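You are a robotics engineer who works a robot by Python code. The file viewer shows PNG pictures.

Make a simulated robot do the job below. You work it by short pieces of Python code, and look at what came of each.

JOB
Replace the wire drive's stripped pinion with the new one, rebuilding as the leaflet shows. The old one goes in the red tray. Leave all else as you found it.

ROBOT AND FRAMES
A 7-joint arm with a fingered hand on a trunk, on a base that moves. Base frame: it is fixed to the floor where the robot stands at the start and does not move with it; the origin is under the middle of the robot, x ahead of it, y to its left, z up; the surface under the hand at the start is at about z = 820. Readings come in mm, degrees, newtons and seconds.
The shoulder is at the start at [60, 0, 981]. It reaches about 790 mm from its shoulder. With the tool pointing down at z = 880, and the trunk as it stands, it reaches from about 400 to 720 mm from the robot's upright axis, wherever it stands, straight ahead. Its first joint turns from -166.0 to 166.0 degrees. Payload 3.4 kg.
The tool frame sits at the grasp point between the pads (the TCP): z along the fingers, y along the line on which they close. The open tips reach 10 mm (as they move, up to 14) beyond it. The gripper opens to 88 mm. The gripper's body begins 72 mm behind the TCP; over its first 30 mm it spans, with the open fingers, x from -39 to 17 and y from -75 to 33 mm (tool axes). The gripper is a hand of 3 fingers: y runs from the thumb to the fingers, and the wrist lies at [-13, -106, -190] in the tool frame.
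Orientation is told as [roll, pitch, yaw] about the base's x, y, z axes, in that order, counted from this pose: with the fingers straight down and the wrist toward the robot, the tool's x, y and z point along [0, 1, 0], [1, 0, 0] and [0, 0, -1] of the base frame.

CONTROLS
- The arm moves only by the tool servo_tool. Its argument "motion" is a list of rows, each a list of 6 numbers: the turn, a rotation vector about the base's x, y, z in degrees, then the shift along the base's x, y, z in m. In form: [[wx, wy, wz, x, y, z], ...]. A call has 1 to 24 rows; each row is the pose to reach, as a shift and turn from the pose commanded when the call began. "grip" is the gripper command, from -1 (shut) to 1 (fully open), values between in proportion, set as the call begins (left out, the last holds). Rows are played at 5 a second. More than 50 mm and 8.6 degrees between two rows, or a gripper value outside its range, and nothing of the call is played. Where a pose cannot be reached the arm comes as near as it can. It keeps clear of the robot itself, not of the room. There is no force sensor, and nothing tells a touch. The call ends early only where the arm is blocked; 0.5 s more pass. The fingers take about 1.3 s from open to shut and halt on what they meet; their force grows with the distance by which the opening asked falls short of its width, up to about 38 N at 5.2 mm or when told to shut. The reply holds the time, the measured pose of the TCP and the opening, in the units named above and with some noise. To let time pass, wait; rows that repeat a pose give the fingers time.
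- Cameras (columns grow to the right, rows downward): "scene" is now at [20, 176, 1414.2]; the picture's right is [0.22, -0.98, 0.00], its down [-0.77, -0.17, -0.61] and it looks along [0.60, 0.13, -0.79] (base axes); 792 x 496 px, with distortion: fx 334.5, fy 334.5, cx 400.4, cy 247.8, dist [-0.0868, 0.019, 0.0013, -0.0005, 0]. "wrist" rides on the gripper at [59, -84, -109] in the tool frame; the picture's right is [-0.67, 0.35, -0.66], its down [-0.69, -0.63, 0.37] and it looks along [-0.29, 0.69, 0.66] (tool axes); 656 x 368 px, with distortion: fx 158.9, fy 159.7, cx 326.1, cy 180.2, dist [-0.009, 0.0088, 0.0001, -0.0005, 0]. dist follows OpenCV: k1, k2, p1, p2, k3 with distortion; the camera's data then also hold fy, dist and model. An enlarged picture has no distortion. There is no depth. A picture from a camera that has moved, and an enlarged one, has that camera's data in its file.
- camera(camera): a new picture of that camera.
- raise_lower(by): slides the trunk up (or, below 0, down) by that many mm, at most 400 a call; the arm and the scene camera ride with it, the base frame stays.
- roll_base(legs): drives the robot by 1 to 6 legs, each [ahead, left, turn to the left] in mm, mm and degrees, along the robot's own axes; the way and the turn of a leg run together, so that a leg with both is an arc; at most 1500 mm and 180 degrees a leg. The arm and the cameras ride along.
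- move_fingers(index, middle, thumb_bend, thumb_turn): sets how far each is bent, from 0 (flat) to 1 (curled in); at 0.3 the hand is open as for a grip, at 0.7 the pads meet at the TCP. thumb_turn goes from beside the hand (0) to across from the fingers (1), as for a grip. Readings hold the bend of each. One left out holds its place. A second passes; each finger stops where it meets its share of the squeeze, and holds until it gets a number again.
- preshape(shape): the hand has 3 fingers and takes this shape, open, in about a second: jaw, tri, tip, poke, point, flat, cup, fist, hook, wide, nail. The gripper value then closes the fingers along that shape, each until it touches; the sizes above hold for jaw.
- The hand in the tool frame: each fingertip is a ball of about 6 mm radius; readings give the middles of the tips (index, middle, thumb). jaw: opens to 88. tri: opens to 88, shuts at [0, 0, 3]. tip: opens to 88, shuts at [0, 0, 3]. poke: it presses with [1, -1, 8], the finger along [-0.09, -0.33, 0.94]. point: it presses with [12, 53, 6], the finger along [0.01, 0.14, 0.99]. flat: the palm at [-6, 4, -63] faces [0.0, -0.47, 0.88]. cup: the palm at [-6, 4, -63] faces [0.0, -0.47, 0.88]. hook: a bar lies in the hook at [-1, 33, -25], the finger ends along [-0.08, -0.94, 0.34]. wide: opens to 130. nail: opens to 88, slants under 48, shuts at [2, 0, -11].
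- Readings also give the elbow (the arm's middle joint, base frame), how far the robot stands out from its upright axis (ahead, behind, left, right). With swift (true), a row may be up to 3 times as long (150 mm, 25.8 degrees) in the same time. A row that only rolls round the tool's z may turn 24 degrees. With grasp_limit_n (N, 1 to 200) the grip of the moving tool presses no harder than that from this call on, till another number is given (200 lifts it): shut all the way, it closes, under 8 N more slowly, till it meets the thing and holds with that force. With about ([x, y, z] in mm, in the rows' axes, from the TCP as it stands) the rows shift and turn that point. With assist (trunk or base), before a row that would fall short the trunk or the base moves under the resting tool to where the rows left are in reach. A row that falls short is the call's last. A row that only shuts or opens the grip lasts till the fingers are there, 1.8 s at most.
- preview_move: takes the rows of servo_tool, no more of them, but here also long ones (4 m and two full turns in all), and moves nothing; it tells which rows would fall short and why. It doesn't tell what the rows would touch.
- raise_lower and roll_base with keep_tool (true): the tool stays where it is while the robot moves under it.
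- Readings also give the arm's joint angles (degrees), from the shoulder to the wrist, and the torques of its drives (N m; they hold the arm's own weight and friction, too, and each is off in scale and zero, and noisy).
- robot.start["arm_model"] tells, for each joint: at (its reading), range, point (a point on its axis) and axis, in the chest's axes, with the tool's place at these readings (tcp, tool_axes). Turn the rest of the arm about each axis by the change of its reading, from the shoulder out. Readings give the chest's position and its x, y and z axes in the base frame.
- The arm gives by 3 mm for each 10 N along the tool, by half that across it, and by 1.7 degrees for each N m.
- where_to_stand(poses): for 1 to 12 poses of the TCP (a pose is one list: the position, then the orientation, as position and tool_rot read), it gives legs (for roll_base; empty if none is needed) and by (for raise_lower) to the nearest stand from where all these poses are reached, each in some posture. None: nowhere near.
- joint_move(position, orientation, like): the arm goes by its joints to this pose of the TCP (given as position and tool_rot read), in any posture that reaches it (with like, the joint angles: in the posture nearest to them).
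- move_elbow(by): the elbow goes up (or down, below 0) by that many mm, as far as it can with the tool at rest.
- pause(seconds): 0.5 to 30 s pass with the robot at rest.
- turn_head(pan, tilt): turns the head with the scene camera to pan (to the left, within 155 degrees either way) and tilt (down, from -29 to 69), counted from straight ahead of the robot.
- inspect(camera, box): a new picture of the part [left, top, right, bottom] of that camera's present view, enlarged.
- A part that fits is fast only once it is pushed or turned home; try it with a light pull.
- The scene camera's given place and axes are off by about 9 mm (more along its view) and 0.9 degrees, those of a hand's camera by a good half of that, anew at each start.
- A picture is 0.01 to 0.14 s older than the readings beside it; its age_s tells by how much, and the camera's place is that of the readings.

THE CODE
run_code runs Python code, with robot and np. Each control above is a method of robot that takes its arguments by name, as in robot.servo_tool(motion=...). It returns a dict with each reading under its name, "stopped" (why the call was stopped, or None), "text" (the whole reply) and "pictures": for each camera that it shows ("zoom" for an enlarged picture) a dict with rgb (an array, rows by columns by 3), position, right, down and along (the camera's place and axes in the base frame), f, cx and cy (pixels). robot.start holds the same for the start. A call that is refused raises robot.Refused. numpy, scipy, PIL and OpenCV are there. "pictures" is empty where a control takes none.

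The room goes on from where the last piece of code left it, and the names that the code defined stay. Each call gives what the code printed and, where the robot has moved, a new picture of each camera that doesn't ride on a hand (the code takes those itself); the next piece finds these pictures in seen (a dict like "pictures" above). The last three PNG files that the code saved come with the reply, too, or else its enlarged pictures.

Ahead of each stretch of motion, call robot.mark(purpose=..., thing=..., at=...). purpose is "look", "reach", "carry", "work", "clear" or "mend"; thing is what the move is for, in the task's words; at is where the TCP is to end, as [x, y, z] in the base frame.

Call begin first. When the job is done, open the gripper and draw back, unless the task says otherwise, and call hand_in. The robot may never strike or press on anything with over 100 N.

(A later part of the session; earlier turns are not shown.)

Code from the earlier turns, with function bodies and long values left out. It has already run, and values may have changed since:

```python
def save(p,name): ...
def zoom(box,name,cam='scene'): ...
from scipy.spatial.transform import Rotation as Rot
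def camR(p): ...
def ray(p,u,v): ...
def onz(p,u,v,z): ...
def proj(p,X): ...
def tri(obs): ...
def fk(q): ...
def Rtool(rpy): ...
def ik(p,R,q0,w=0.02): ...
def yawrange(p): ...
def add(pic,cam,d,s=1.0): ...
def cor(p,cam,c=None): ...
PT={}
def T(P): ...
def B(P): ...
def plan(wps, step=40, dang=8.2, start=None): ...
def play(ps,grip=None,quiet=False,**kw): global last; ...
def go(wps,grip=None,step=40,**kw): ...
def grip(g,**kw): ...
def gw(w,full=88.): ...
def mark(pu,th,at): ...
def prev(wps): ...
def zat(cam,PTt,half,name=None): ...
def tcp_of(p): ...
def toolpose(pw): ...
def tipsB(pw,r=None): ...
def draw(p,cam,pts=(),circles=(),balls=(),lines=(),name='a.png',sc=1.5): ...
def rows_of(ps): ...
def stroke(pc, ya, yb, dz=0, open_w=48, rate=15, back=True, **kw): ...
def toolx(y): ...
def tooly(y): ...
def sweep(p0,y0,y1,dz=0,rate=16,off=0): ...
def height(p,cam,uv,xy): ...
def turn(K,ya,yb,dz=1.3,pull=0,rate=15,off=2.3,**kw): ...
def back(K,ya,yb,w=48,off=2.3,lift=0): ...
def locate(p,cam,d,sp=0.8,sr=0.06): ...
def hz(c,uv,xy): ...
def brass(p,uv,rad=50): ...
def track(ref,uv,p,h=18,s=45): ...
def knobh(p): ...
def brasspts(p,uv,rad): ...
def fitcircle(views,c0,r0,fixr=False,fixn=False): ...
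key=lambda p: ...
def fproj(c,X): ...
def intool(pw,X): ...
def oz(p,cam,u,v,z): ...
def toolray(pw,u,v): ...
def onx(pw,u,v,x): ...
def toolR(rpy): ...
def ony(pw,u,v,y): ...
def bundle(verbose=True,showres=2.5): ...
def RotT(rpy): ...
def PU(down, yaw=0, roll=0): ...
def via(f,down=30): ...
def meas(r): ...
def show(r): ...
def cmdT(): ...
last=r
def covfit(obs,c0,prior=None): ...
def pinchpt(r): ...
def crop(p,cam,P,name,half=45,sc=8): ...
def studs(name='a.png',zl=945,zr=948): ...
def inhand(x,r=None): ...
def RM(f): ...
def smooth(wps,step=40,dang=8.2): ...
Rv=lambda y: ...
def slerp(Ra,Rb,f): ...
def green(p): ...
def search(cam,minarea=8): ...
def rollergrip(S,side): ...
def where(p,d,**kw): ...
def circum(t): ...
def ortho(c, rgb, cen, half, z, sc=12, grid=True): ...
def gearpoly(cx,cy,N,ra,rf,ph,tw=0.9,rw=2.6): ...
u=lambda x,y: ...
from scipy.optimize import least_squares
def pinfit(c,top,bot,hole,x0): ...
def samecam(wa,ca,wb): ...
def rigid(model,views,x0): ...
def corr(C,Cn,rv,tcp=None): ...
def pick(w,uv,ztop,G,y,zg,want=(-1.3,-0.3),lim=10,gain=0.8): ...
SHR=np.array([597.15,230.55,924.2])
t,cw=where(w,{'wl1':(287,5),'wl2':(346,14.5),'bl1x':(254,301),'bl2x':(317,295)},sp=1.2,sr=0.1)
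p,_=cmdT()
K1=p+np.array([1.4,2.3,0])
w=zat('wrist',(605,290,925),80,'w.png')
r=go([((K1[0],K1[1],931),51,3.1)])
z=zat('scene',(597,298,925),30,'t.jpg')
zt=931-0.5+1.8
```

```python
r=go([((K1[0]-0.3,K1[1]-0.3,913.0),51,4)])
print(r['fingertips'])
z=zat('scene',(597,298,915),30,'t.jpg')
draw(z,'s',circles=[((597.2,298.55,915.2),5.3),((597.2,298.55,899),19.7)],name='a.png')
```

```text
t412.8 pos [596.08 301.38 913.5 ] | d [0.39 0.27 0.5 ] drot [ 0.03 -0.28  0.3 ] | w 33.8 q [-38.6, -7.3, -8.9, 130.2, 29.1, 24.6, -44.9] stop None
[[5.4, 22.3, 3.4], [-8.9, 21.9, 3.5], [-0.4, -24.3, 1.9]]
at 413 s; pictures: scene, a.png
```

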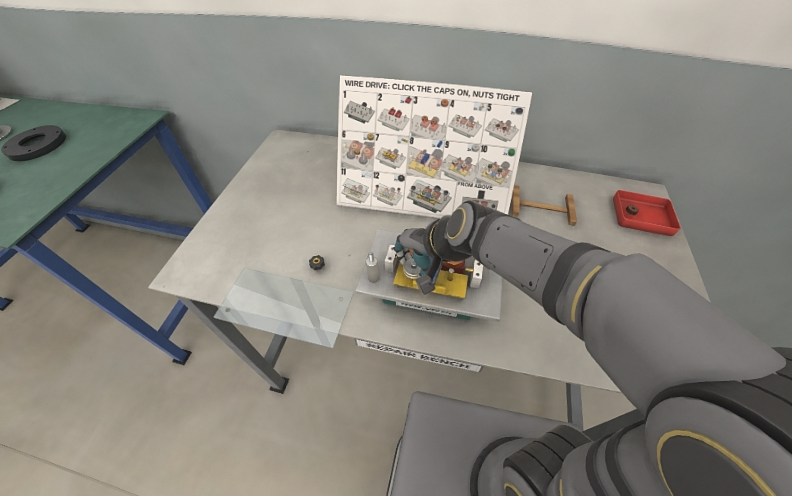

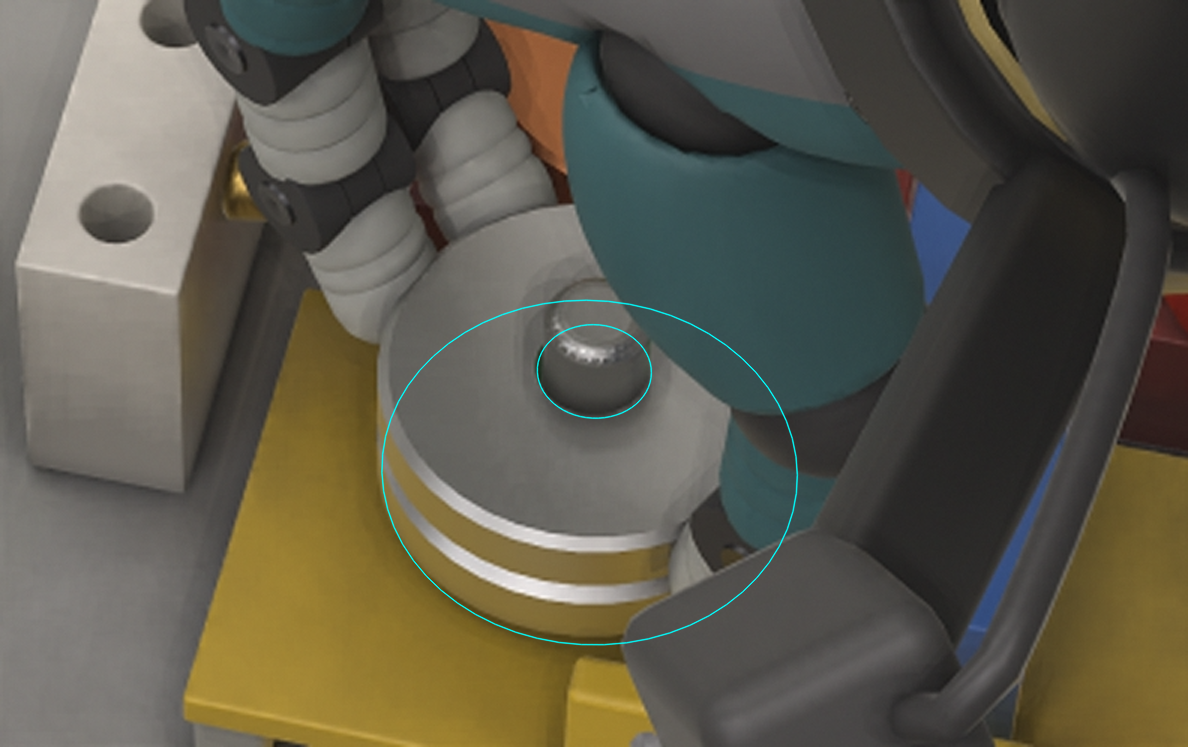

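```python
mark('clear','steel roller',(596,300,950))
r=grip(gw(40))
go([((595,301,930),51,9),((598,296,955),50,25)],quiet=True)
RR=oz(seen['scene'],'s',580,252,835.6) if False else np.array([770.5,-52.5,835.6])
y=20
G=RR+1.5*np.array(toolx(y));G[2]=834.3
mark('reach','steel roller',G)
r=go([((625,235,992),45,35),((700,110,995),35,40),((762,-35,900),22,38),((G[0],G[1],866),y,18),((G[0],G[1],851),y,8)],grip=gw(48))
w=zat('wrist',RR,65,'w.png');print(tcp_of(w),G)
z=zat('scene',(595,264.5,905),46,'a.png')
```

```text
t414.1 pos [596.32 301.82 913.3 ] | d [0.62 0.71 0.3 ] drot [ 0.03 -0.28  0.3 ] | w 38.2 q [-38.6, -7.3, -8.9, 130.2, 29.2, 24.6, -45.0] stop None
 tips [[5.1, 23.7, 2.6], [-8.8, 25.4, 3.4], [1.1, -25.8, 2.3]] bend [0.54, 0.53, 0.52, 1.0]
t419.3 pos [771.02 -51.9  851.1 ] | d [ 1.03 -0.81  0.1 ] drot [ 0.03 -0.09  0.2 ] | w 46.4 q [-2.3, 30.8, -33.0, 99.5, 66.6, 44.7, -89.6] stop None
(array([771.68, -51.46, 850.86]), array([ 0.06, -0.02, 20.18])) [769.99 -51.09 834.3 ]
at 419 s; pictures: scene, w.png, a.png
```

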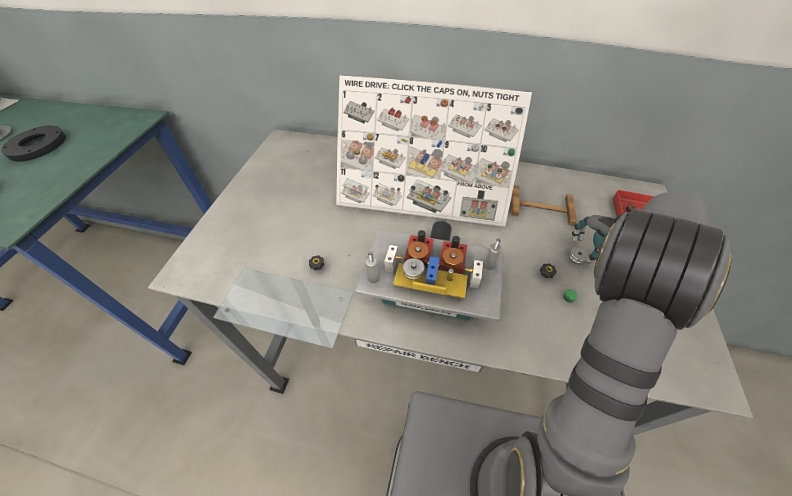

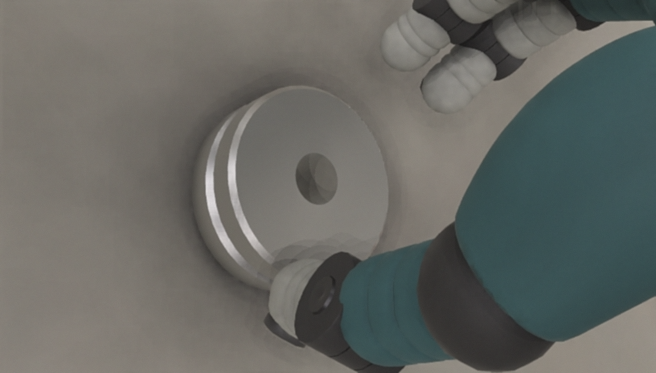

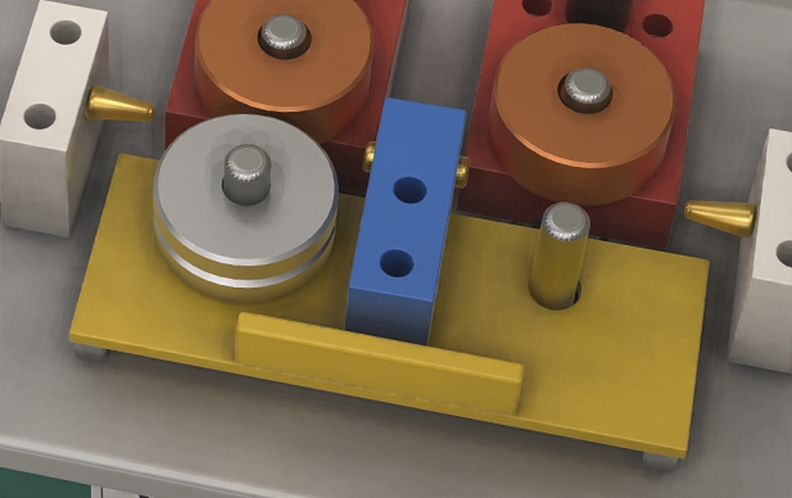

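```python
P=oz(w,'w',316.5,178.5,835.6);print(P,intool(w,P))
it=intool(w,P);d=np.array([-1.3,-0.3])-it[:2]
G2=G-0.85*(d[0]*np.array(toolx(20))+d[1]*np.array(tooly(20)));G2[2]=834.3;print(G2)
go([(G2,20,6)]);r=grip(-1,grasp_limit_n=10)
w=zat('wrist',P,55,'w.png');print(tcp_of(w))
```

```text
[768.39 -49.69 835.6 ] [ 2.78 -2.48 15.27]
[767.06 -48.46 834.3 ]
t420.3 pos [768.15 -49.22 832.7 ] | d [ 1.1  -0.76 -1.6 ] drot [ 0.03 -0.09  0.2 ] | w 46.4 q [-1.4, 31.7, -31.3, 101.4, 69.4, 42.7, -93.1] stop None
t421.6 pos [767.95 -49.25 832.4 ] | d [ 0.9  -0.79 -1.9 ] drot [ 0.03 -0.09  0.2 ] | w 34.8 q [-1.4, 31.7, -31.3, 101.4, 69.5, 42.7, -93.1] stop None
 tips [[5.3, 22.8, 2.8], [-9.9, 21.4, 4.1], [0.6, -24.9, 1.8]] bend [0.55, 0.55, 0.54, 1.0]
(array([766.42, -49.23, 831.76]), array([ 0.01, -0.13, 20.25]))
at 422 s; pictures: scene, w.png
```

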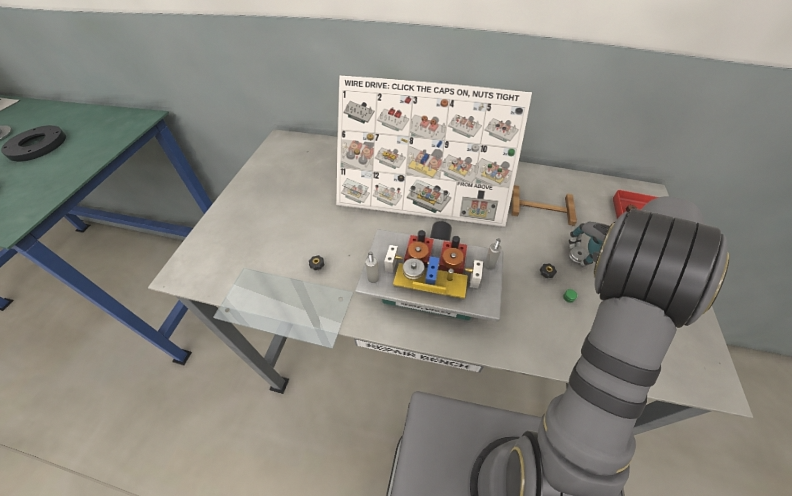

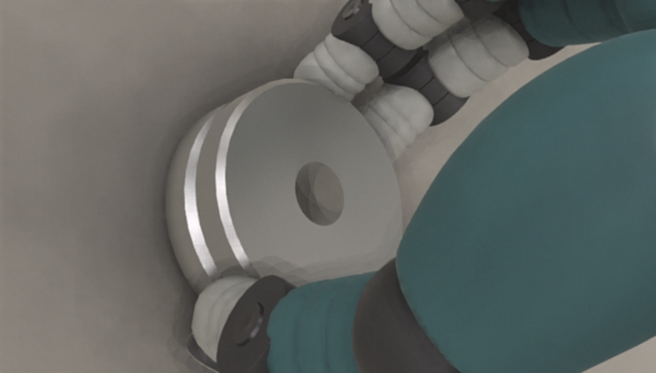

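```python
P=oz(w,'w',319.5,193.5,835.6-0.4);IT=intool(w,P);print(IT)
y=-45
K=SHR-IT[0]*np.array(toolx(y))-IT[1]*np.array(tooly(y));print(K)
mark('carry','steel roller',(K[0],K[1],918))
r=go([((G2[0],G2[1],850),20,8),((760,-25,915),15,33),((690,100,1000),-15,38),((612,212,988),-42,35),((K[0],K[1],962),y,18),((K[0],K[1],945),y,8)])
print(r['fingertips'])
w=zat('wrist',(605,225,925),90,'w.png');print(tcp_of(w))
z=zat('scene',(597,230,930),30,'a.png')
c=cor(w,'w')
for n in ('shR','shL','opinR','opinL','wh1','wh2','bl1x','bl2x'): print(n,proj(c,PT[n]))
```

```text
[-0.66 -0.27 -3.42]
[597.81 230.83 924.2 ]
t425.9 pos [598.98 230.33 944.2 ] | d [ 1.17 -0.5  -0.8 ] drot [-0.42 -0.    0.2 ] | w 31.7 q [-39.4, -2.8, 5.8, 119.4, -40.0, 69.4, 106.7] stop None
[[4.5, 21.6, 2.5], [-9.8, 22.5, 3.0], [0.9, -24.4, 2.7]]
(array([598.46, 229.63, 943.62]), array([ -0.34,  -0.26, -44.8 ]))
shR [[315.29 216.83]]
shL [[ 57.71 255.23]]
opinR [[276.99  92.93]]
opinL [[39.24 82.86]]
wh1 [[399.8  184.66]]
wh2 [[385.27 121.7 ]]
bl1x [[204.1  296.59]]
bl2x [[198.24 219.25]]
at 426 s; pictures: scene, w.png, a.png
```

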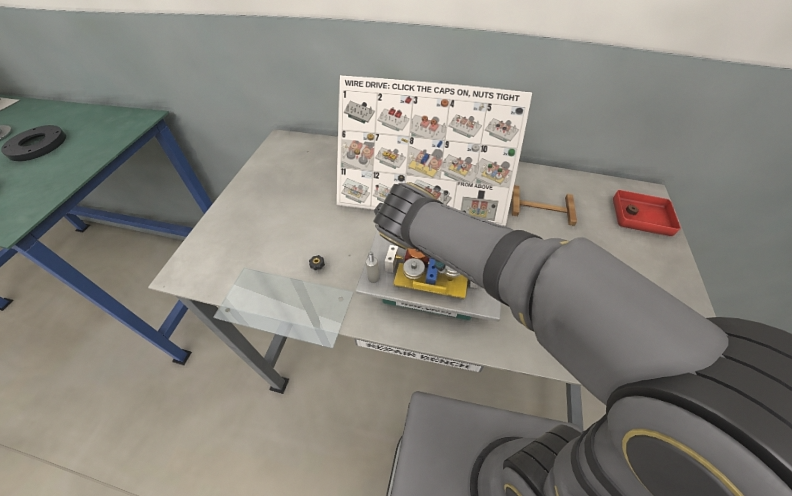

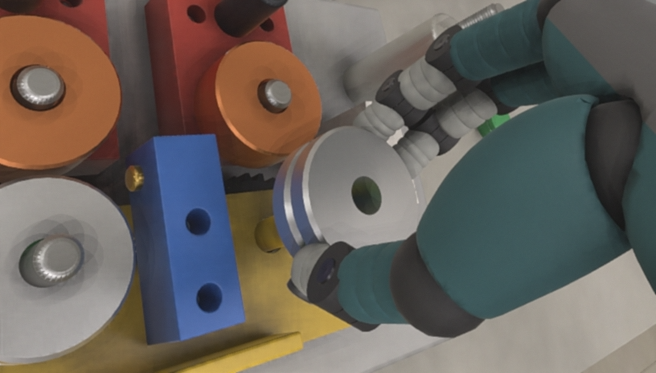

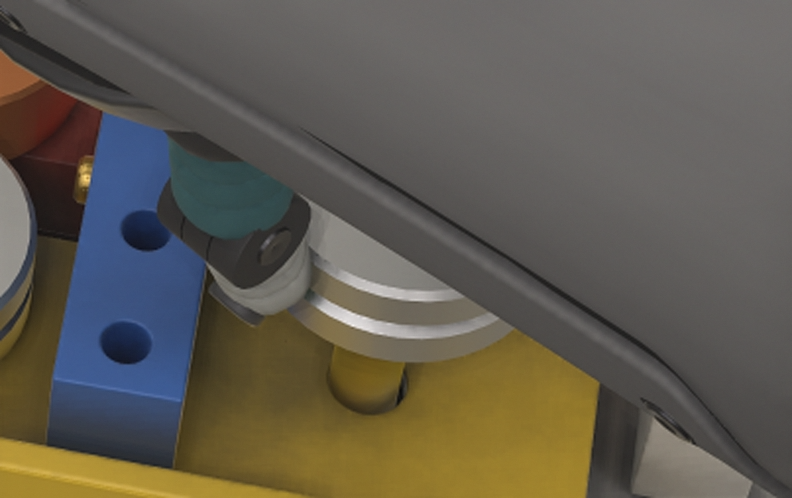

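```python
t,cw=where(w,{'shL':(62,256),'opinR':(278,93),'opinL':(42,82)},sp=1.2,sr=0.1)
for zz in (946.5,947.5,948.5): print(T(onz(cw,366.5,195.5,zz)))
Pc=T(onz(cw,366.5,195.5,t[2]+3.4));print(Pc)
draw(z,'s',circles=[(Pc,18.5),(Pc-[0,0,16],19.7),((597.15,230.55,899),5)],name='a.png')
print(oz(z,'s',126,342,918.2),oz(z,'s',146,230,918.2),T(onz(cw,208.5,297,918.2)),T(onz(cw,198.5,221.5,918.2)))
```

```text
locate [-0.66 -0.05 -0.18  0.02 -0.02 -0.01] [-0.86 -0.85  0.94 -0.05  0.17  1.  ]
 TCP by picture [598.6  230.24 943.32]
[598.23 230.84 946.5 ]
[598.09 231.78 947.5 ]
[597.94 232.72 948.5 ]
[598.2  231.05 946.72]
[582.21 263.57 918.2 ] [601.19 263.91 918.2 ] [582.37 264.32 918.2 ] [601.14 264.33 918.2 ]
at 426 s; pictures: a.png
```

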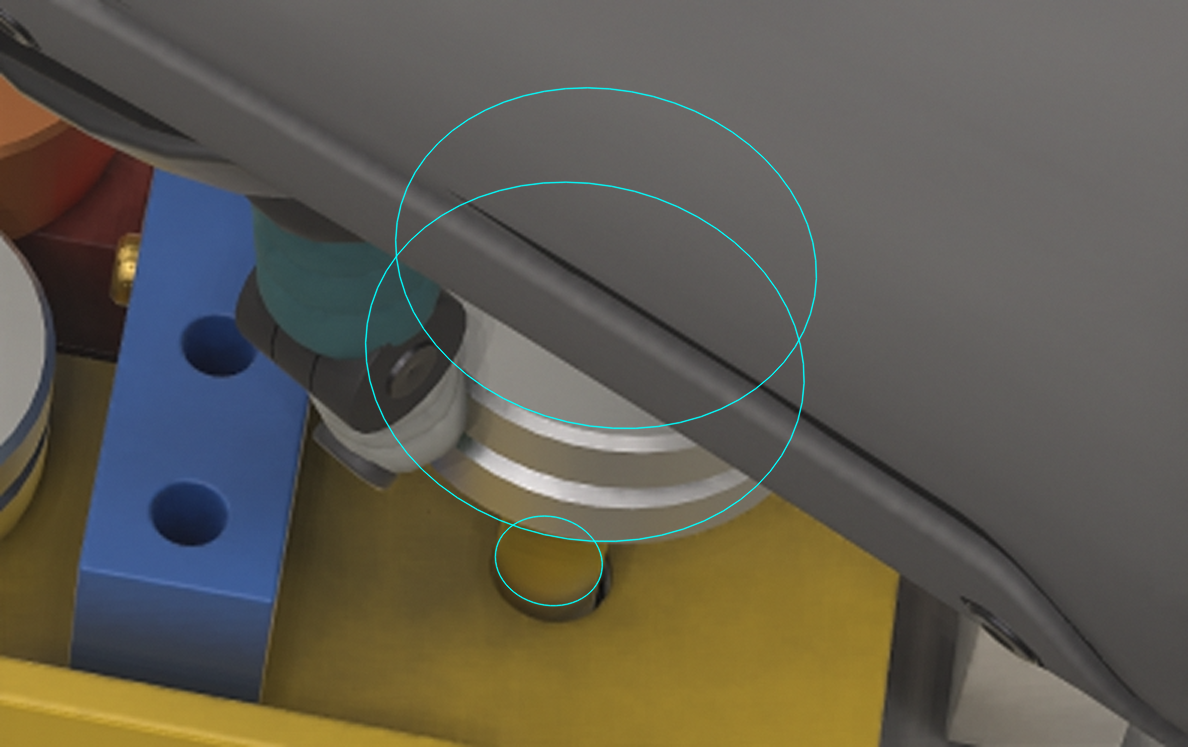

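```python
def cylfit(obs,x0,pts=()):
    # obs: (cam, [uv], dz, r) ; x = centre(top), tilt x,y
    rays=[(np.array([T(ray(c,*uv)[0]) for uv in U]),np.array([T(ray(c,*uv)[1]) for uv in U]),dz,r_) for c,U,dz,r_ in obs]
    def res(x):
        n=Rot.from_euler('xy',x[3:5],degrees=True).apply([0,0,1.]);e=[]
        for O,D,dz,r_ in rays:
            C=x[:3]+n*dz;s=((C-O)@n)/(D@n);e.append(np.linalg.norm(O+s[:,None]*D-C,axis=1)-r_)
        for c,uv in pts:
            o,d=ray(c,*uv);o=T(o);d=T(d);e.append(2*np.cross(x[:3]-o,d))
        return np.concatenate(e+[x[3:5]*.01])
    s=least_squares(res,np.r_[x0,0,0]);n=Rot.from_euler('xy',s.x[3:5],degrees=True).apply([0,0,1.]);return s.x,n,s.fun
f15=lambda L:[((u+.5)/1.5-.5,(v+.5)/1.5-.5) for u,v in L]
cs=cor(z,'s')
x,n,f_=cylfit([(cs,f15([(445,480),(500,517),(560,538),(620,544),(680,537),(730,518),(765,497)]),-16,19.6),(cs,f15([(480,390),(540,422),(620,436),(680,432)]),0,18.8),(cw,[(308,185),(318,150),(345,127),(380,137),(405,170),(314,220)],0,18.8),(cw,[(273,205),(280,170),(278,230)],-16,19.6)],Pc,[(cw,(366.5,195.5))])
print(x,x[:3]-16*n,f_)
```

```text
[598.48 229.95 945.63  -0.67   0.  ] [598.48 229.76 929.63] [-0.34 -0.31 -0.27 -0.27 -0.15 -0.06  0.21  0.24  0.22 -0.09 -0.14  0.18 -0.22  0.43 -0.08 -1.    0.37 -0.51 -0.54 -0.56  0.11  0.18 -0.16 -0.01  0.  ]
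at 426 s; pictures: none, as the robot has not moved
```

```python
K1=cmdT()[0]+np.array([-1.0,0.7,0])
r=go([((K1[0],K1[1],940.5),-45,4.6),((K1[0],K1[1],930),-45,2.7)])
print(r['fingertips'])
w=zat('wrist',(605,225,920),70,'w.png');print(tcp_of(w))
z=zat('scene',(597,230,920),30,'a.png')
```

```text
t427.4 pos [597.23 231.77 927.9 ] | d [ 0.42  0.24 -2.1 ] drot [-0.42 -0.    0.2 ] | w 32.8 q [-39.5, -1.5, 6.2, 121.1, -40.8, 67.4, 109.1] stop None
[[4.5, 21.6, 2.5], [-9.8, 22.5, 3.0], [-0.3, -23.9, 2.0]]
(array([596.04, 231.24, 927.76]), array([ -0.24,  -0.15, -44.89]))
at 427 s; pictures: scene, w.png, a.png
```

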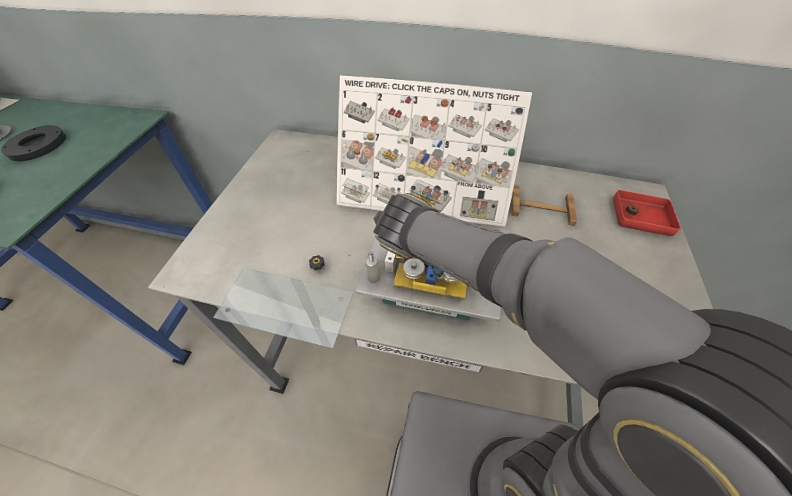

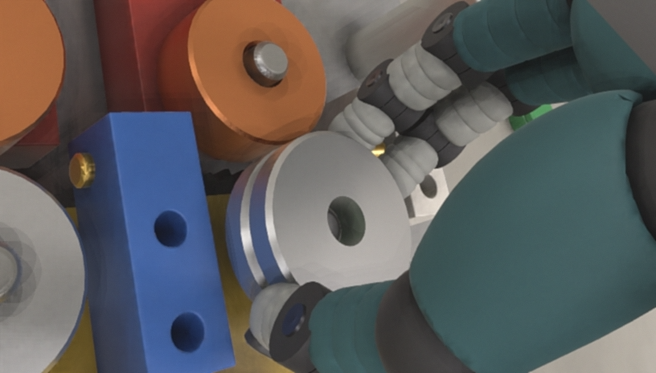

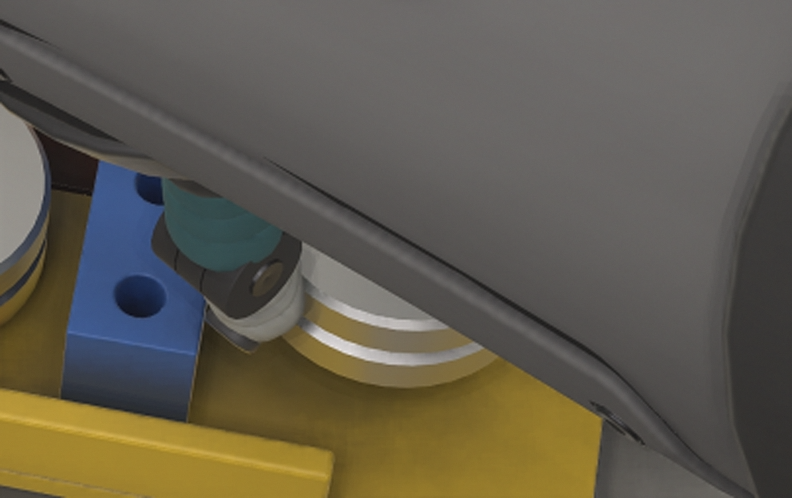

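```python
r=go([((K1[0]+0.3,K1[1]-0.6,917.5),-45,3.2)])
mark('clear','steel roller',(597,230,955))
r=grip(gw(39))
go([((597.5,230.5,934),-45,9),((600,226,960),-42,26)],quiet=True)
CR=np.array([652.9,-21,835.7]);y=70
G=CR+1.5*np.array(toolx(y));G[2]=831.5
mark('reach','green cap',G)
r=go([((605,170,995),-15,35),((635,50,965),35,40),((G[0],G[1]+4,890),66,35),((G[0],G[1],864),y,16),((G[0],G[1],850),y,8)],grip=gw(35))
w=zat('wrist',CR,55,'w.png');print(tcp_of(w),G)
z=zat('scene',(595,264.5,905),46,'a.png')
```

```text
t428.6 pos [599.08 230.95 918.9 ] | d [1.97 0.02 1.4 ] drot [-0.35 -0.07  0.1 ] | w 32.9 q [-39.3, -0.3, 6.2, 121.9, -41.6, 65.8, 110.6] stop None
t429.6 pos [598.55 230.46 916.8 ] | d [ 1.44 -0.47 -0.7 ] drot [-0.35 -0.07 -0.  ] | w 38.0 q [-39.3, -0.2, 6.1, 122.0, -41.6, 65.6, 110.7] stop None
 tips [[4.0, 24.3, 2.5], [-9.2, 24.9, 4.7], [-1.8, -26.5, 1.6]] bend [0.54, 0.53, 0.52, 1.0]
t435.3 pos [651.19 -20.75 851.8 ] | d [-0.3  -0.27  1.8 ] drot [ 0.25 -0.2   0.1 ] | w 35.4 q [-87.6, -69.7, -91.3, 108.4, -37.2, 63.6, -65.8] stop None
(array([649.87, -21.5 , 850.15]), array([-0.1 , -0.31, 70.21])) [651.49 -20.49 831.5 ]
at 435 s; pictures: scene, w.png, a.png
```

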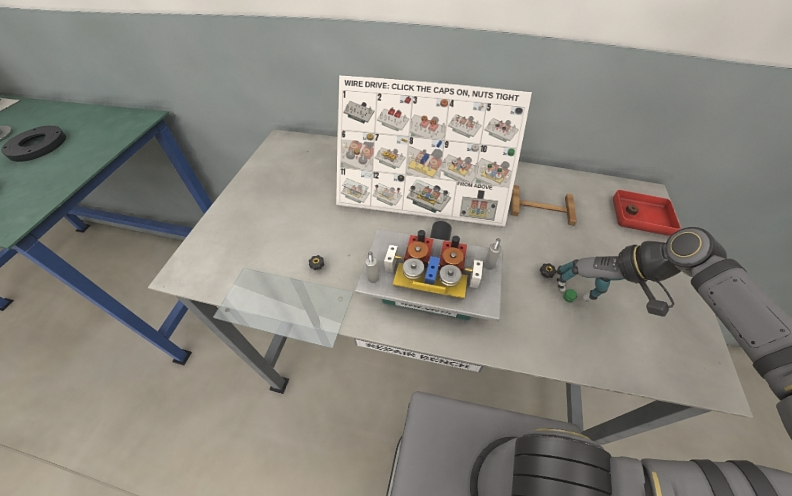

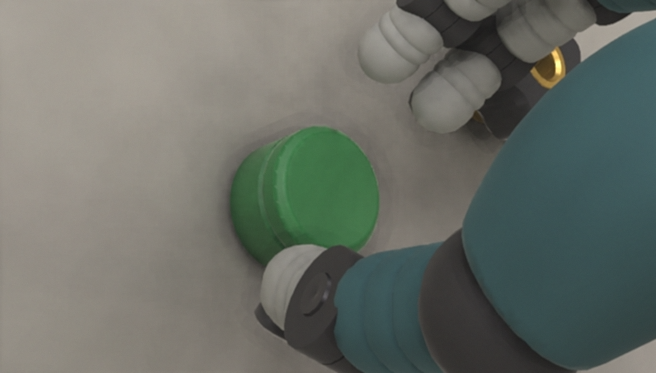

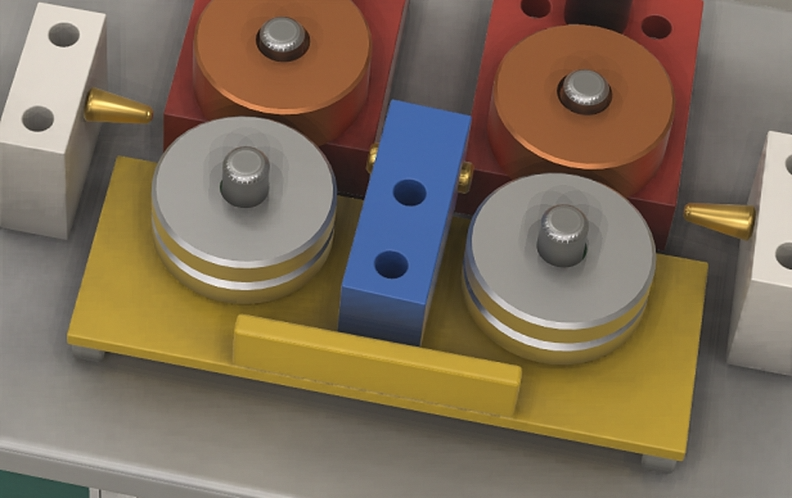

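```python
print(T(last['elbow']),last["joints allow a turn about the tool's z of"])
zc=zat('scene',CR,16,'a.png')
P=oz(w,'w',329,188,835.7);print(P,intool(w,P))
print(robot.start['arm_model'])
prev([((652,-20,831),70),((652,-20,900),70),((630,100,990),80),((596,230,960),90),((596,230,926),90)])
```

```text
[ 320.36 -173.51 1069.7 ] [80.0, -130.0]
[652.7  -21.26 835.7 ] [-2.56  1.11 14.47]
{'at': [30.96, 5.97, -11.27, 84.98, 28.2, 62.77, -49.05], 'range': [[-164.0, 164.0], [-84.0, 118.0], [-147.0, 147.0], [2.0, 147.0], [-164.0, 164.0], [-115.0, 115.0], [-172.0, 172.0]], 'point': [[60.4, -0.2, -153.2], [60.4, -0.2, 0.3], [67.4, -4.4, 78.0], [109.0, -37.1, 255.8], [183.5, -103.7, 288.5], [340.0, -245.5, 285.3], [382.1, -245.5, 229.4]], 'axis': [[-0.0004, 0.0002, -1.0], [0.5144, 0.8575, -0.0001], [0.0896, -0.0537, 0.9945], [0.6712, 0.741, -0.0205], [0.7408, -0.6715, -0.015], [0.6033, 0.6555, 0.4543], [0.6015, 0.0, -0.7989]], 'slides': [False, False, False, False, False, False, False], 'tcp': [445.8, -232.8, 95.5], 'tool_axes': [[0.0, 1.0, 0.0], [1.0, 0.0, -0.0004], [-0.0004, 0.0, -1.0]]}
every row is in reach
fingertips at the last pose, as now bent (base frame): [[625.0, 155.0, 923.0], [639.0, 154.0, 923.0], [622.0, 108.0, 924.0]]
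at 435 s; pictures: scene, a.png
```

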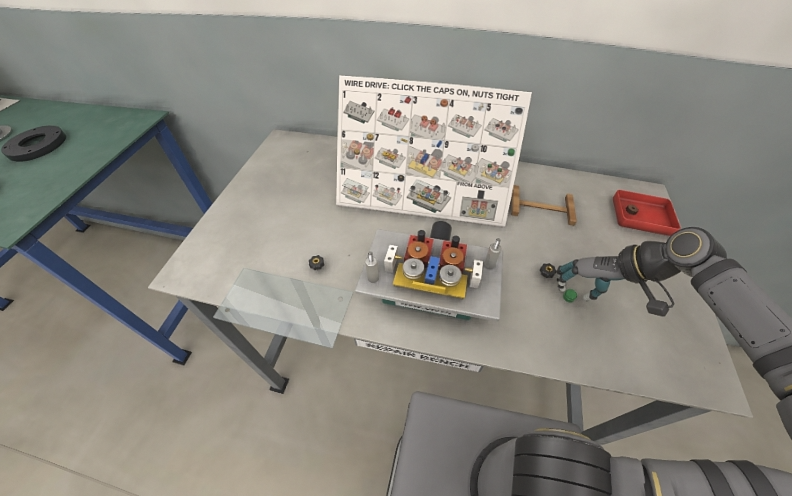

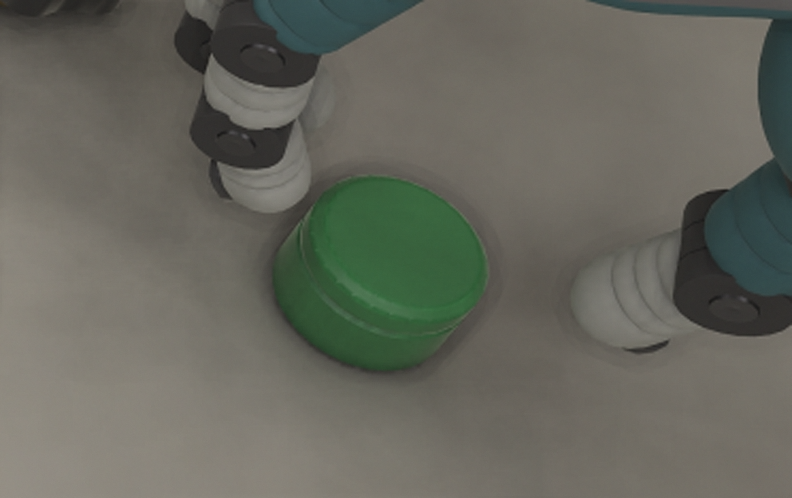

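```python
print(oz(zc,'s',400,242,835.7))
G2=pick(w,(329,188),835.7,G,70,832.3,want=(-1.5,0),lim=6,gain=0.6)
w=zat('wrist',CR,40,'w.png');print(tcp_of(w))
zc=zat('scene',CR,16,'a.png')
```

```text
[654.94 -21.52 835.7 ]
[652.7  -21.26 835.7 ] [-2.56  1.11 14.47]
t436.3 pos [651.58 -18.77 833.1 ] | d [-0.73  1.31  0.8 ] drot [ 0.21 -0.29  0.1 ] | w 35.4 q [-88.8, -68.3, -95.4, 109.1, -35.9, 59.9, -68.3] stop None
t437.7 pos [651.52 -18.98 833.2 ] | d [-0.8  1.1  0.9] drot [ 0.12 -0.26  0.2 ] | w 16.0 q [-88.8, -68.3, -95.3, 109.1, -35.9, 59.9, -68.3] stop None
 tips [[5.1, 11.4, 4.2], [-10.1, 14.6, 4.1], [-0.3, -16.9, 3.3]] bend [0.64, 0.62, 0.61, 1.0]
(array([652.69, -19.92, 833.92]), array([-0.19, -0.24, 70.28]))
at 438 s; pictures: scene, w.png, a.png
```

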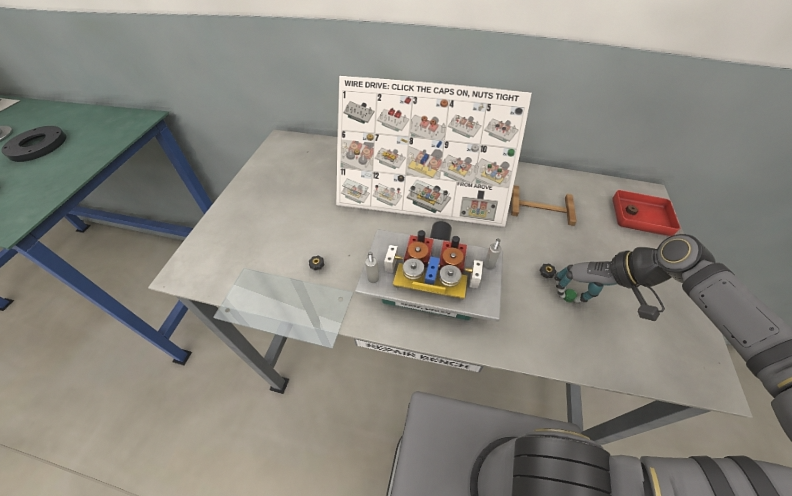

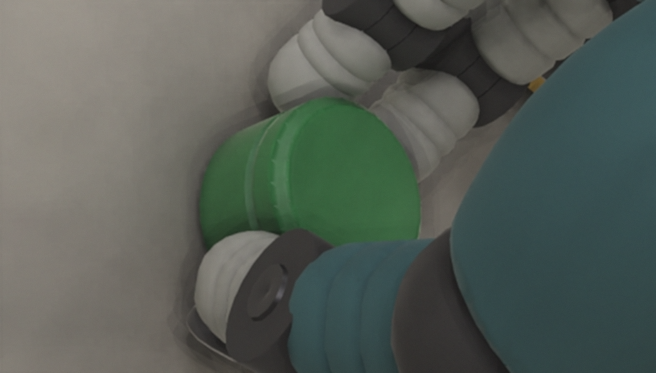

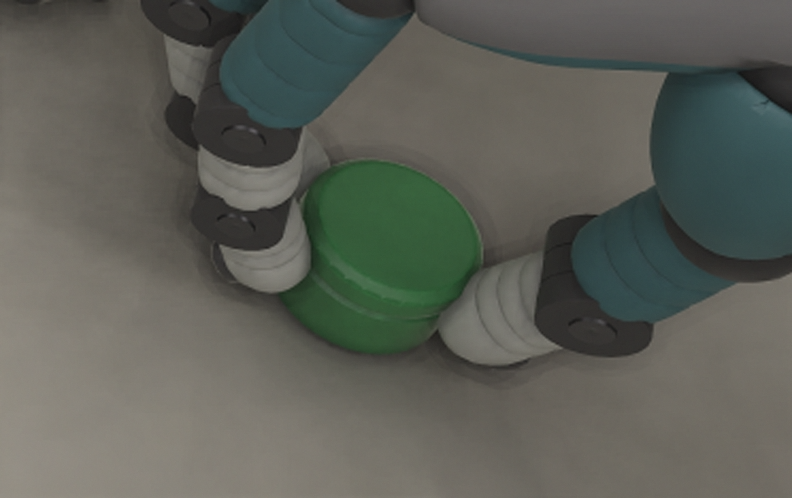

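```python
y=90
K=SHR+2.2*np.array(toolx(y))+0.5*np.array(tooly(y))
mark('carry','green cap',(K[0],K[1],929))
r=go([((G2[0],G2[1],848),70,8),((645,5,915),73,33),((610,130,990),83,38),((597,215,980),89,33),((K[0],K[1],960),y,16),((K[0],K[1],945),y,8)])
print(r['fingertips'],T(r['elbow']))
w=zat('wrist',(600,240,925),75,'w.png');print(tcp_of(w))
z=zat('scene',(597,230.5,932),20,'a.png')
c=cor(w,'w')
for n in ('shR','shL','opinR','opinL','wh1','wh2'): print(n,proj(c,PT[n]))
```

```text
t441.4 pos [594.51 231.63 945.9 ] | d [-0.44  0.58  0.9 ] drot [ 0.3 -0.1  0.1] | w 14.7 q [-108.9, -48.5, -75.8, 118.6, -18.4, 54.6, -52.0] stop None
[[5.1, 11.4, 4.2], [-8.4, 14.4, 4.8], [-0.3, -16.9, 3.3]] [ 388.1  -97.  1157.9]
(array([595.94, 230.92, 943.63]), array([-0.06, -0.26, 90.08]))
shR [[300.8  210.42]]
shL [[391.71  38.18]]
opinR [[391.13 310.75]]
opinL [[457.38 131.91]]
wh1 [[203.72 426.26]]
wh2 [[284.21 485.62]]
at 441 s; pictures: scene, w.png, a.png
```

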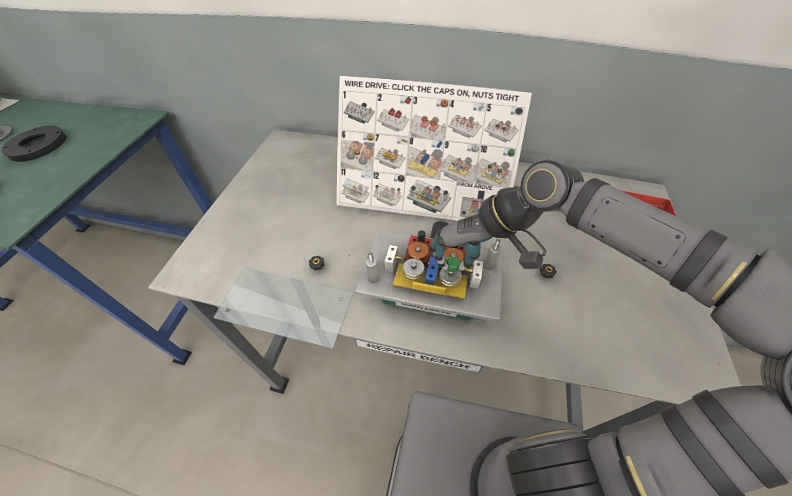

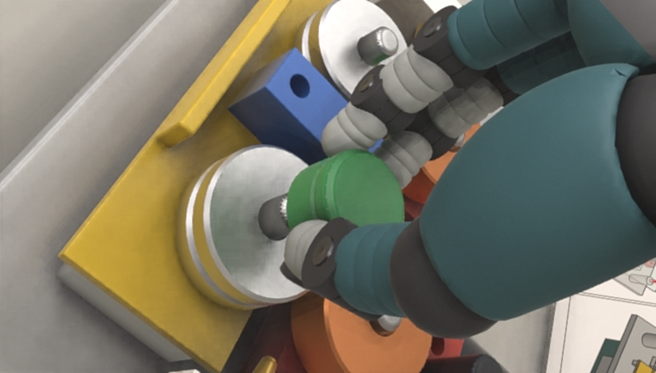

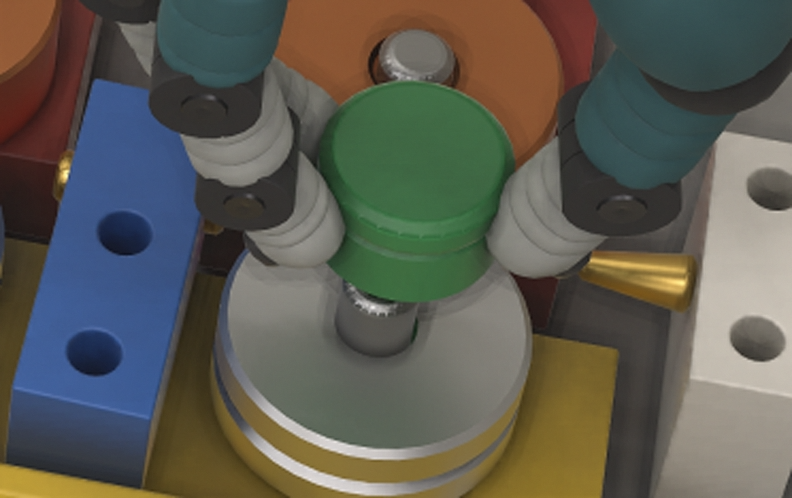

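```python
w4=zat('wrist',(597,232,935),32,'w.png')
print(oz(z,'s',94,352,918.2),oz(z,'s',124,232,918.2))
PT['bl1x']=B(oz(z,'s',94,352,918.2));PT['bl2x']=B(oz(z,'s',124,232,918.2))
t,cw=where(w,{'shL':(386,39),'bl1x':(300,86),(597.15,230.55,915.2):(275,216)},sp=1.5,sr=0.1)
cs=cor(z,'s')
x,n,f_=cylfit([(cs,[(345,283),(380,299),(410,302),(450,295),(480,275)],-16.2,10.8),(cs,[(318,160),(330,122),(360,93),(415,80),(470,95),(502,128),(514,170)],-1.2,11.4),(cw,[(289,200),(293,182),(308,167),(290,218)],-16.2,10.8),(cw,[(360,150),(385,165),(400,190),(405,215)],-1.2,11.4)],[597,230,947])
print(x,x[:3]-16.2*n,f_)
draw(z,'s',circles=[(x[:3]-1.2*n,11.4),(x[:3]-16.2*n,10.8),((597.15,230.55,915.2),5)],name='a.png')
```

```text
[582.22 264.43 918.2 ] [601.26 263.71 918.2 ]
 locate [ 1.13 -0.17 -2.35 -0.01 -0.02  0.01] [ 1.55 -0.06 -2.19 -0.79  0.87  0.75]
 TCP by picture [595.9  229.78 945.99]
[598.81 229.38 949.61  -1.2   -1.81] [599.33 229.04 933.42] [ 1.01  0.87  0.66  0.68  0.7   0.63  0.04 -0.    0.12  0.34  0.19  0.47 -0.83 -0.27  0.42 -0.83 -0.74 -0.44  0.26  1.12 -0.01 -0.02]
at 441 s; pictures: w.png, a.png
```

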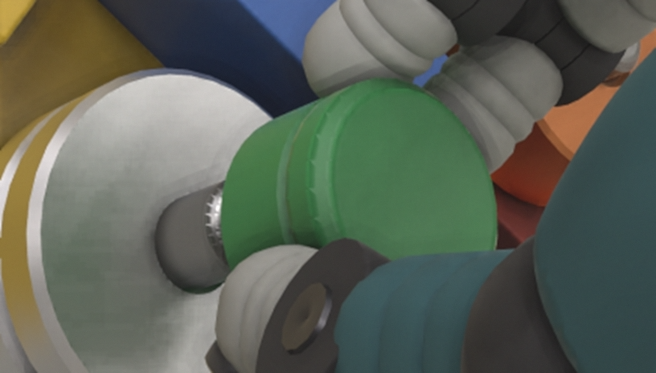

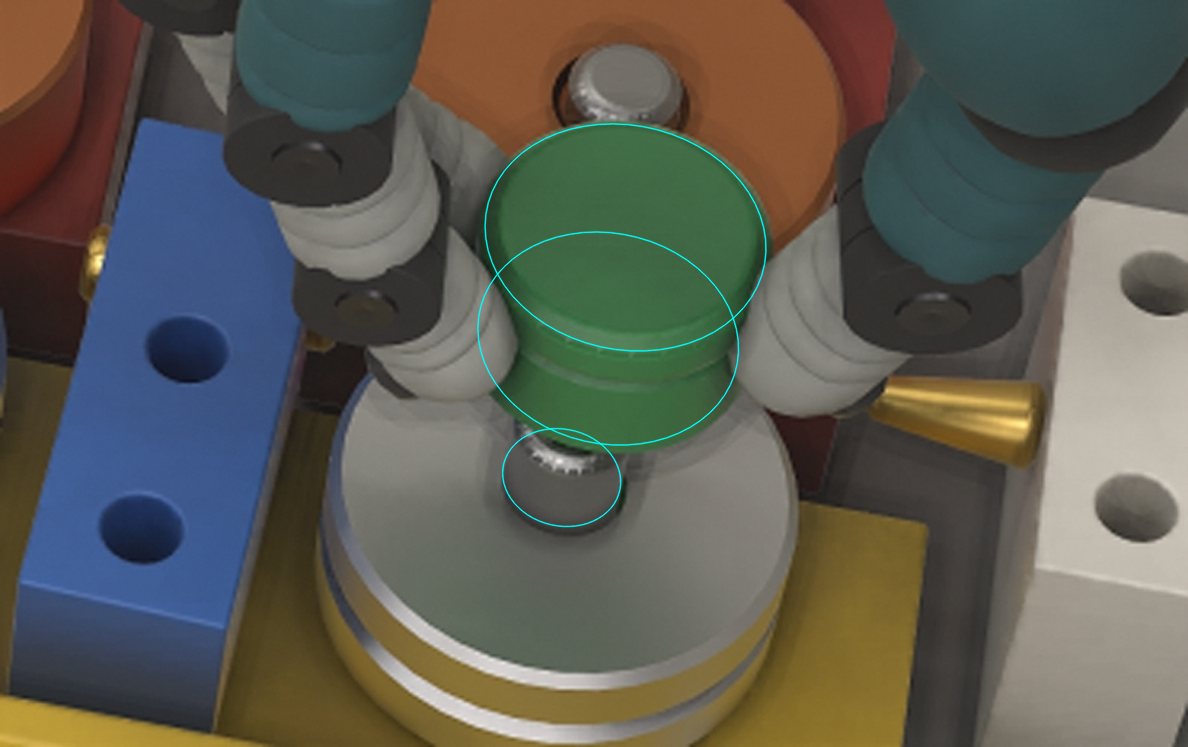

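```python
c4=samecam(w,cw,w4)
best=[]
for rt in (11.6,11.9,12.2):
  for rb in (10.8,11.1,11.4,11.7):
    x,n,f_=cylfit([(cs,[(345,283),(380,299),(410,302),(450,295),(480,275)],-16.2,rb),(cs,[(318,160),(330,122),(360,93),(415,80),(470,95),(502,128),(514,170)],-1.5,rt),(c4,[(222,210),(226,175),(242,142),(224,245),(229,265)],-16.2,rb),(c4,[(385,80),(425,89),(460,120),(488,170),(497,225)],-1.5,rt)],[597,230,947])
    best.append((np.sqrt(np.mean(f_**2)),rt,rb,x,x[:3]-16.2*n))
for b in sorted(best,key=lambda b:b[0])[:4]:print(b)
print(proj(c4,B(SHR)),proj(c4,B(np.array([597.15,230.55,915.2]))))
```

```text
(np.float64(0.3522898124584879), 11.6, 11.7, array([598.92, 229.31, 949.29,   0.47,  -5.48]), array([600.47, 229.44, 933.16]))
(np.float64(0.36298569374428596), 11.6, 11.4, array([598.88, 229.3 , 949.42,  -0.02,  -4.06]), array([600.02, 229.3 , 933.26]))
(np.float64(0.3764366976557637), 11.9, 11.4, array([598.96, 229.15, 948.9 ,   1.42,  -4.84]), array([600.33, 229.55, 932.77]))
(np.float64(0.38596865234092), 11.9, 11.7, array([598.8 , 229.11, 948.74,   2.15,  -7.43]), array([600.89, 229.71, 932.69]))
[[245.34 219.93]] [[196.39 237.29]]
at 441 s; pictures: none, as the robot has not moved
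```

```python
p1,R1=corr(np.array([600.1,229.3,932.6]),(597.15,230.55,925.6),(0,3,0),np.array([595.5,230.5,945.6]));print(p1)
r=go([(p1,R1,3.6)])
print(r['fingertips'])
w=zat('wrist',(600,240,925),75,'w.png');print(tcp_of(w))
w4=zat('wrist',(597,232,930),32,'b.png')
z=zat('scene',(597,230.5,930),20,'t.jpg')
draw(z,'s',circles=[((597.15,230.55,940.3),11.7),((597.15,230.55,925.6),11.4)],name='a.png')
```

```text
[592.69 232.3  938.22]
t442.4 pos [593.87 231.83 937.6 ] | d [ 1.19 -0.47 -0.62] drot [ 0.1 -0.2 -0. ] | w 14.5 q [-111.4, -48.6, -78.5, 117.6, -17.6, 55.6, -51.6] stop None
[[5.1, 11.4, 4.2], [-8.5, 13.0, 4.0], [0.5, -17.0, 2.3]]
(array([593.62, 232.94, 937.09]), array([ 2.78,  0.04, 90.05]))
at 442 s; pictures: scene, w.png, b.png, a.png
```

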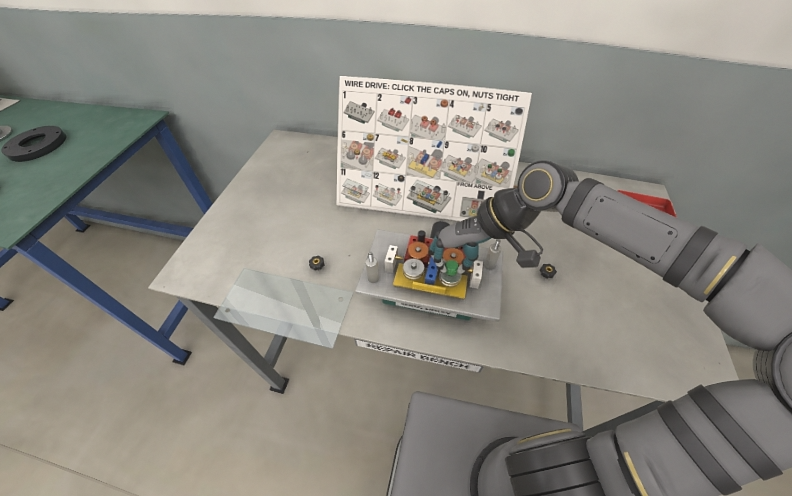

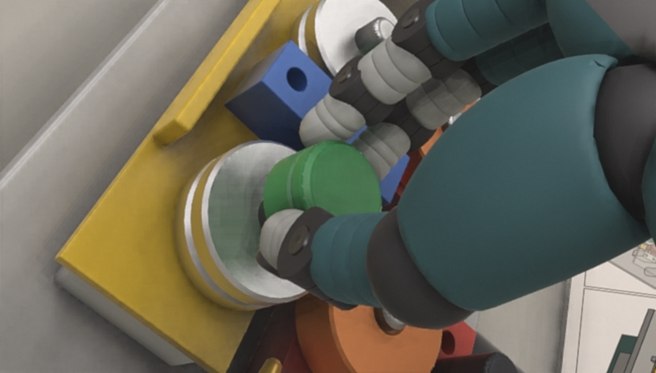

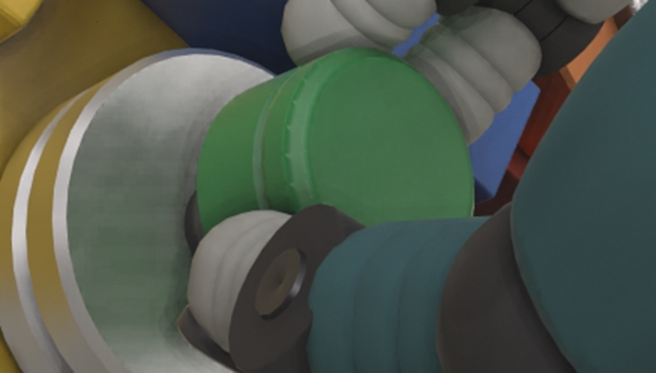

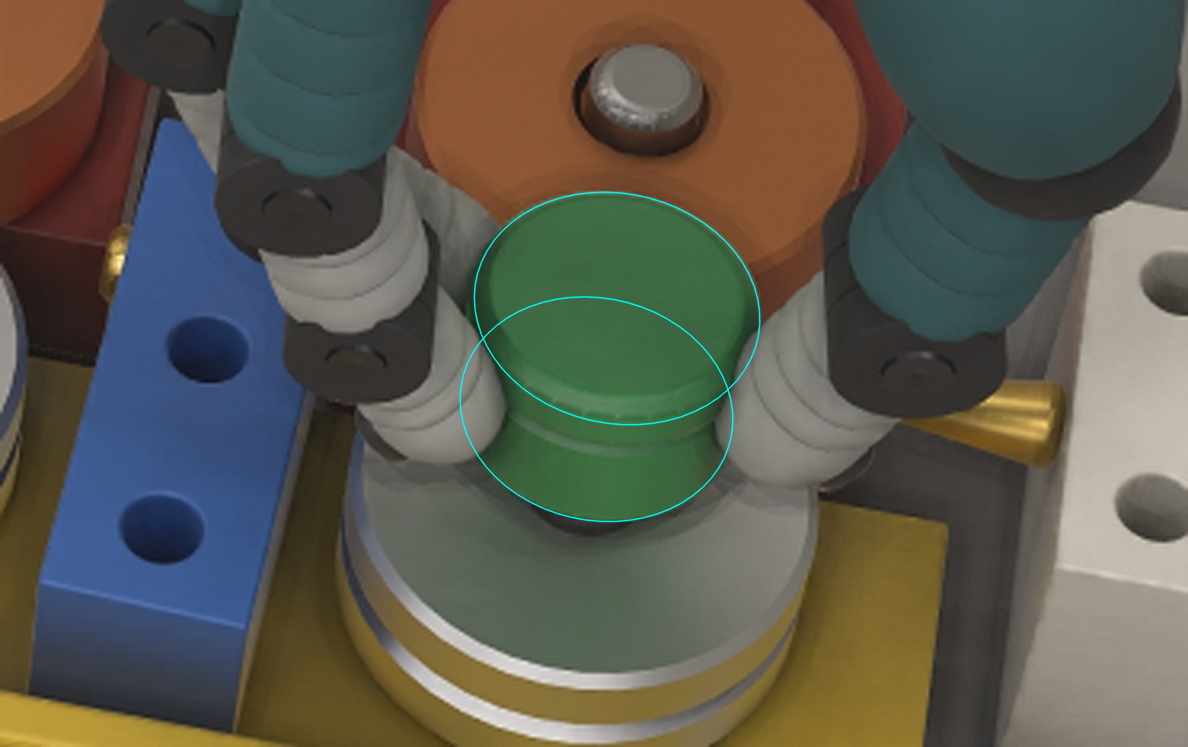

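```python
p1[0]-=0.5
r=go([((p1[0],p1[1],933),R1,2.6)])
print(r['fingertips'])
z=zat('scene',(597,230.5,930),20,'t.jpg')
draw(z,'s',circles=[((597.15,230.55,930),11.7),((597.15,230.55,915.3),11.4)],name='a.png')
w4=zat('wrist',(597,232,925),32,'b.png');print(tcp_of(w4))
```

```text
t443.5 pos [592.84 231.97 933.7 ] | d [ 0.65 -0.33  0.7 ] drot [ 0.1 -0.2 -0. ] | w 14.5 q [-111.4, -48.8, -79.1, 118.1, -17.9, 55.0, -51.9] stop None
[[5.1, 11.4, 4.2], [-8.5, 13.0, 4.0], [0.5, -17.0, 2.3]]
(array([593.49, 231.27, 933.34]), array([ 2.79,  0.07, 90.18]))
at 444 s; pictures: scene, a.png, b.png
```

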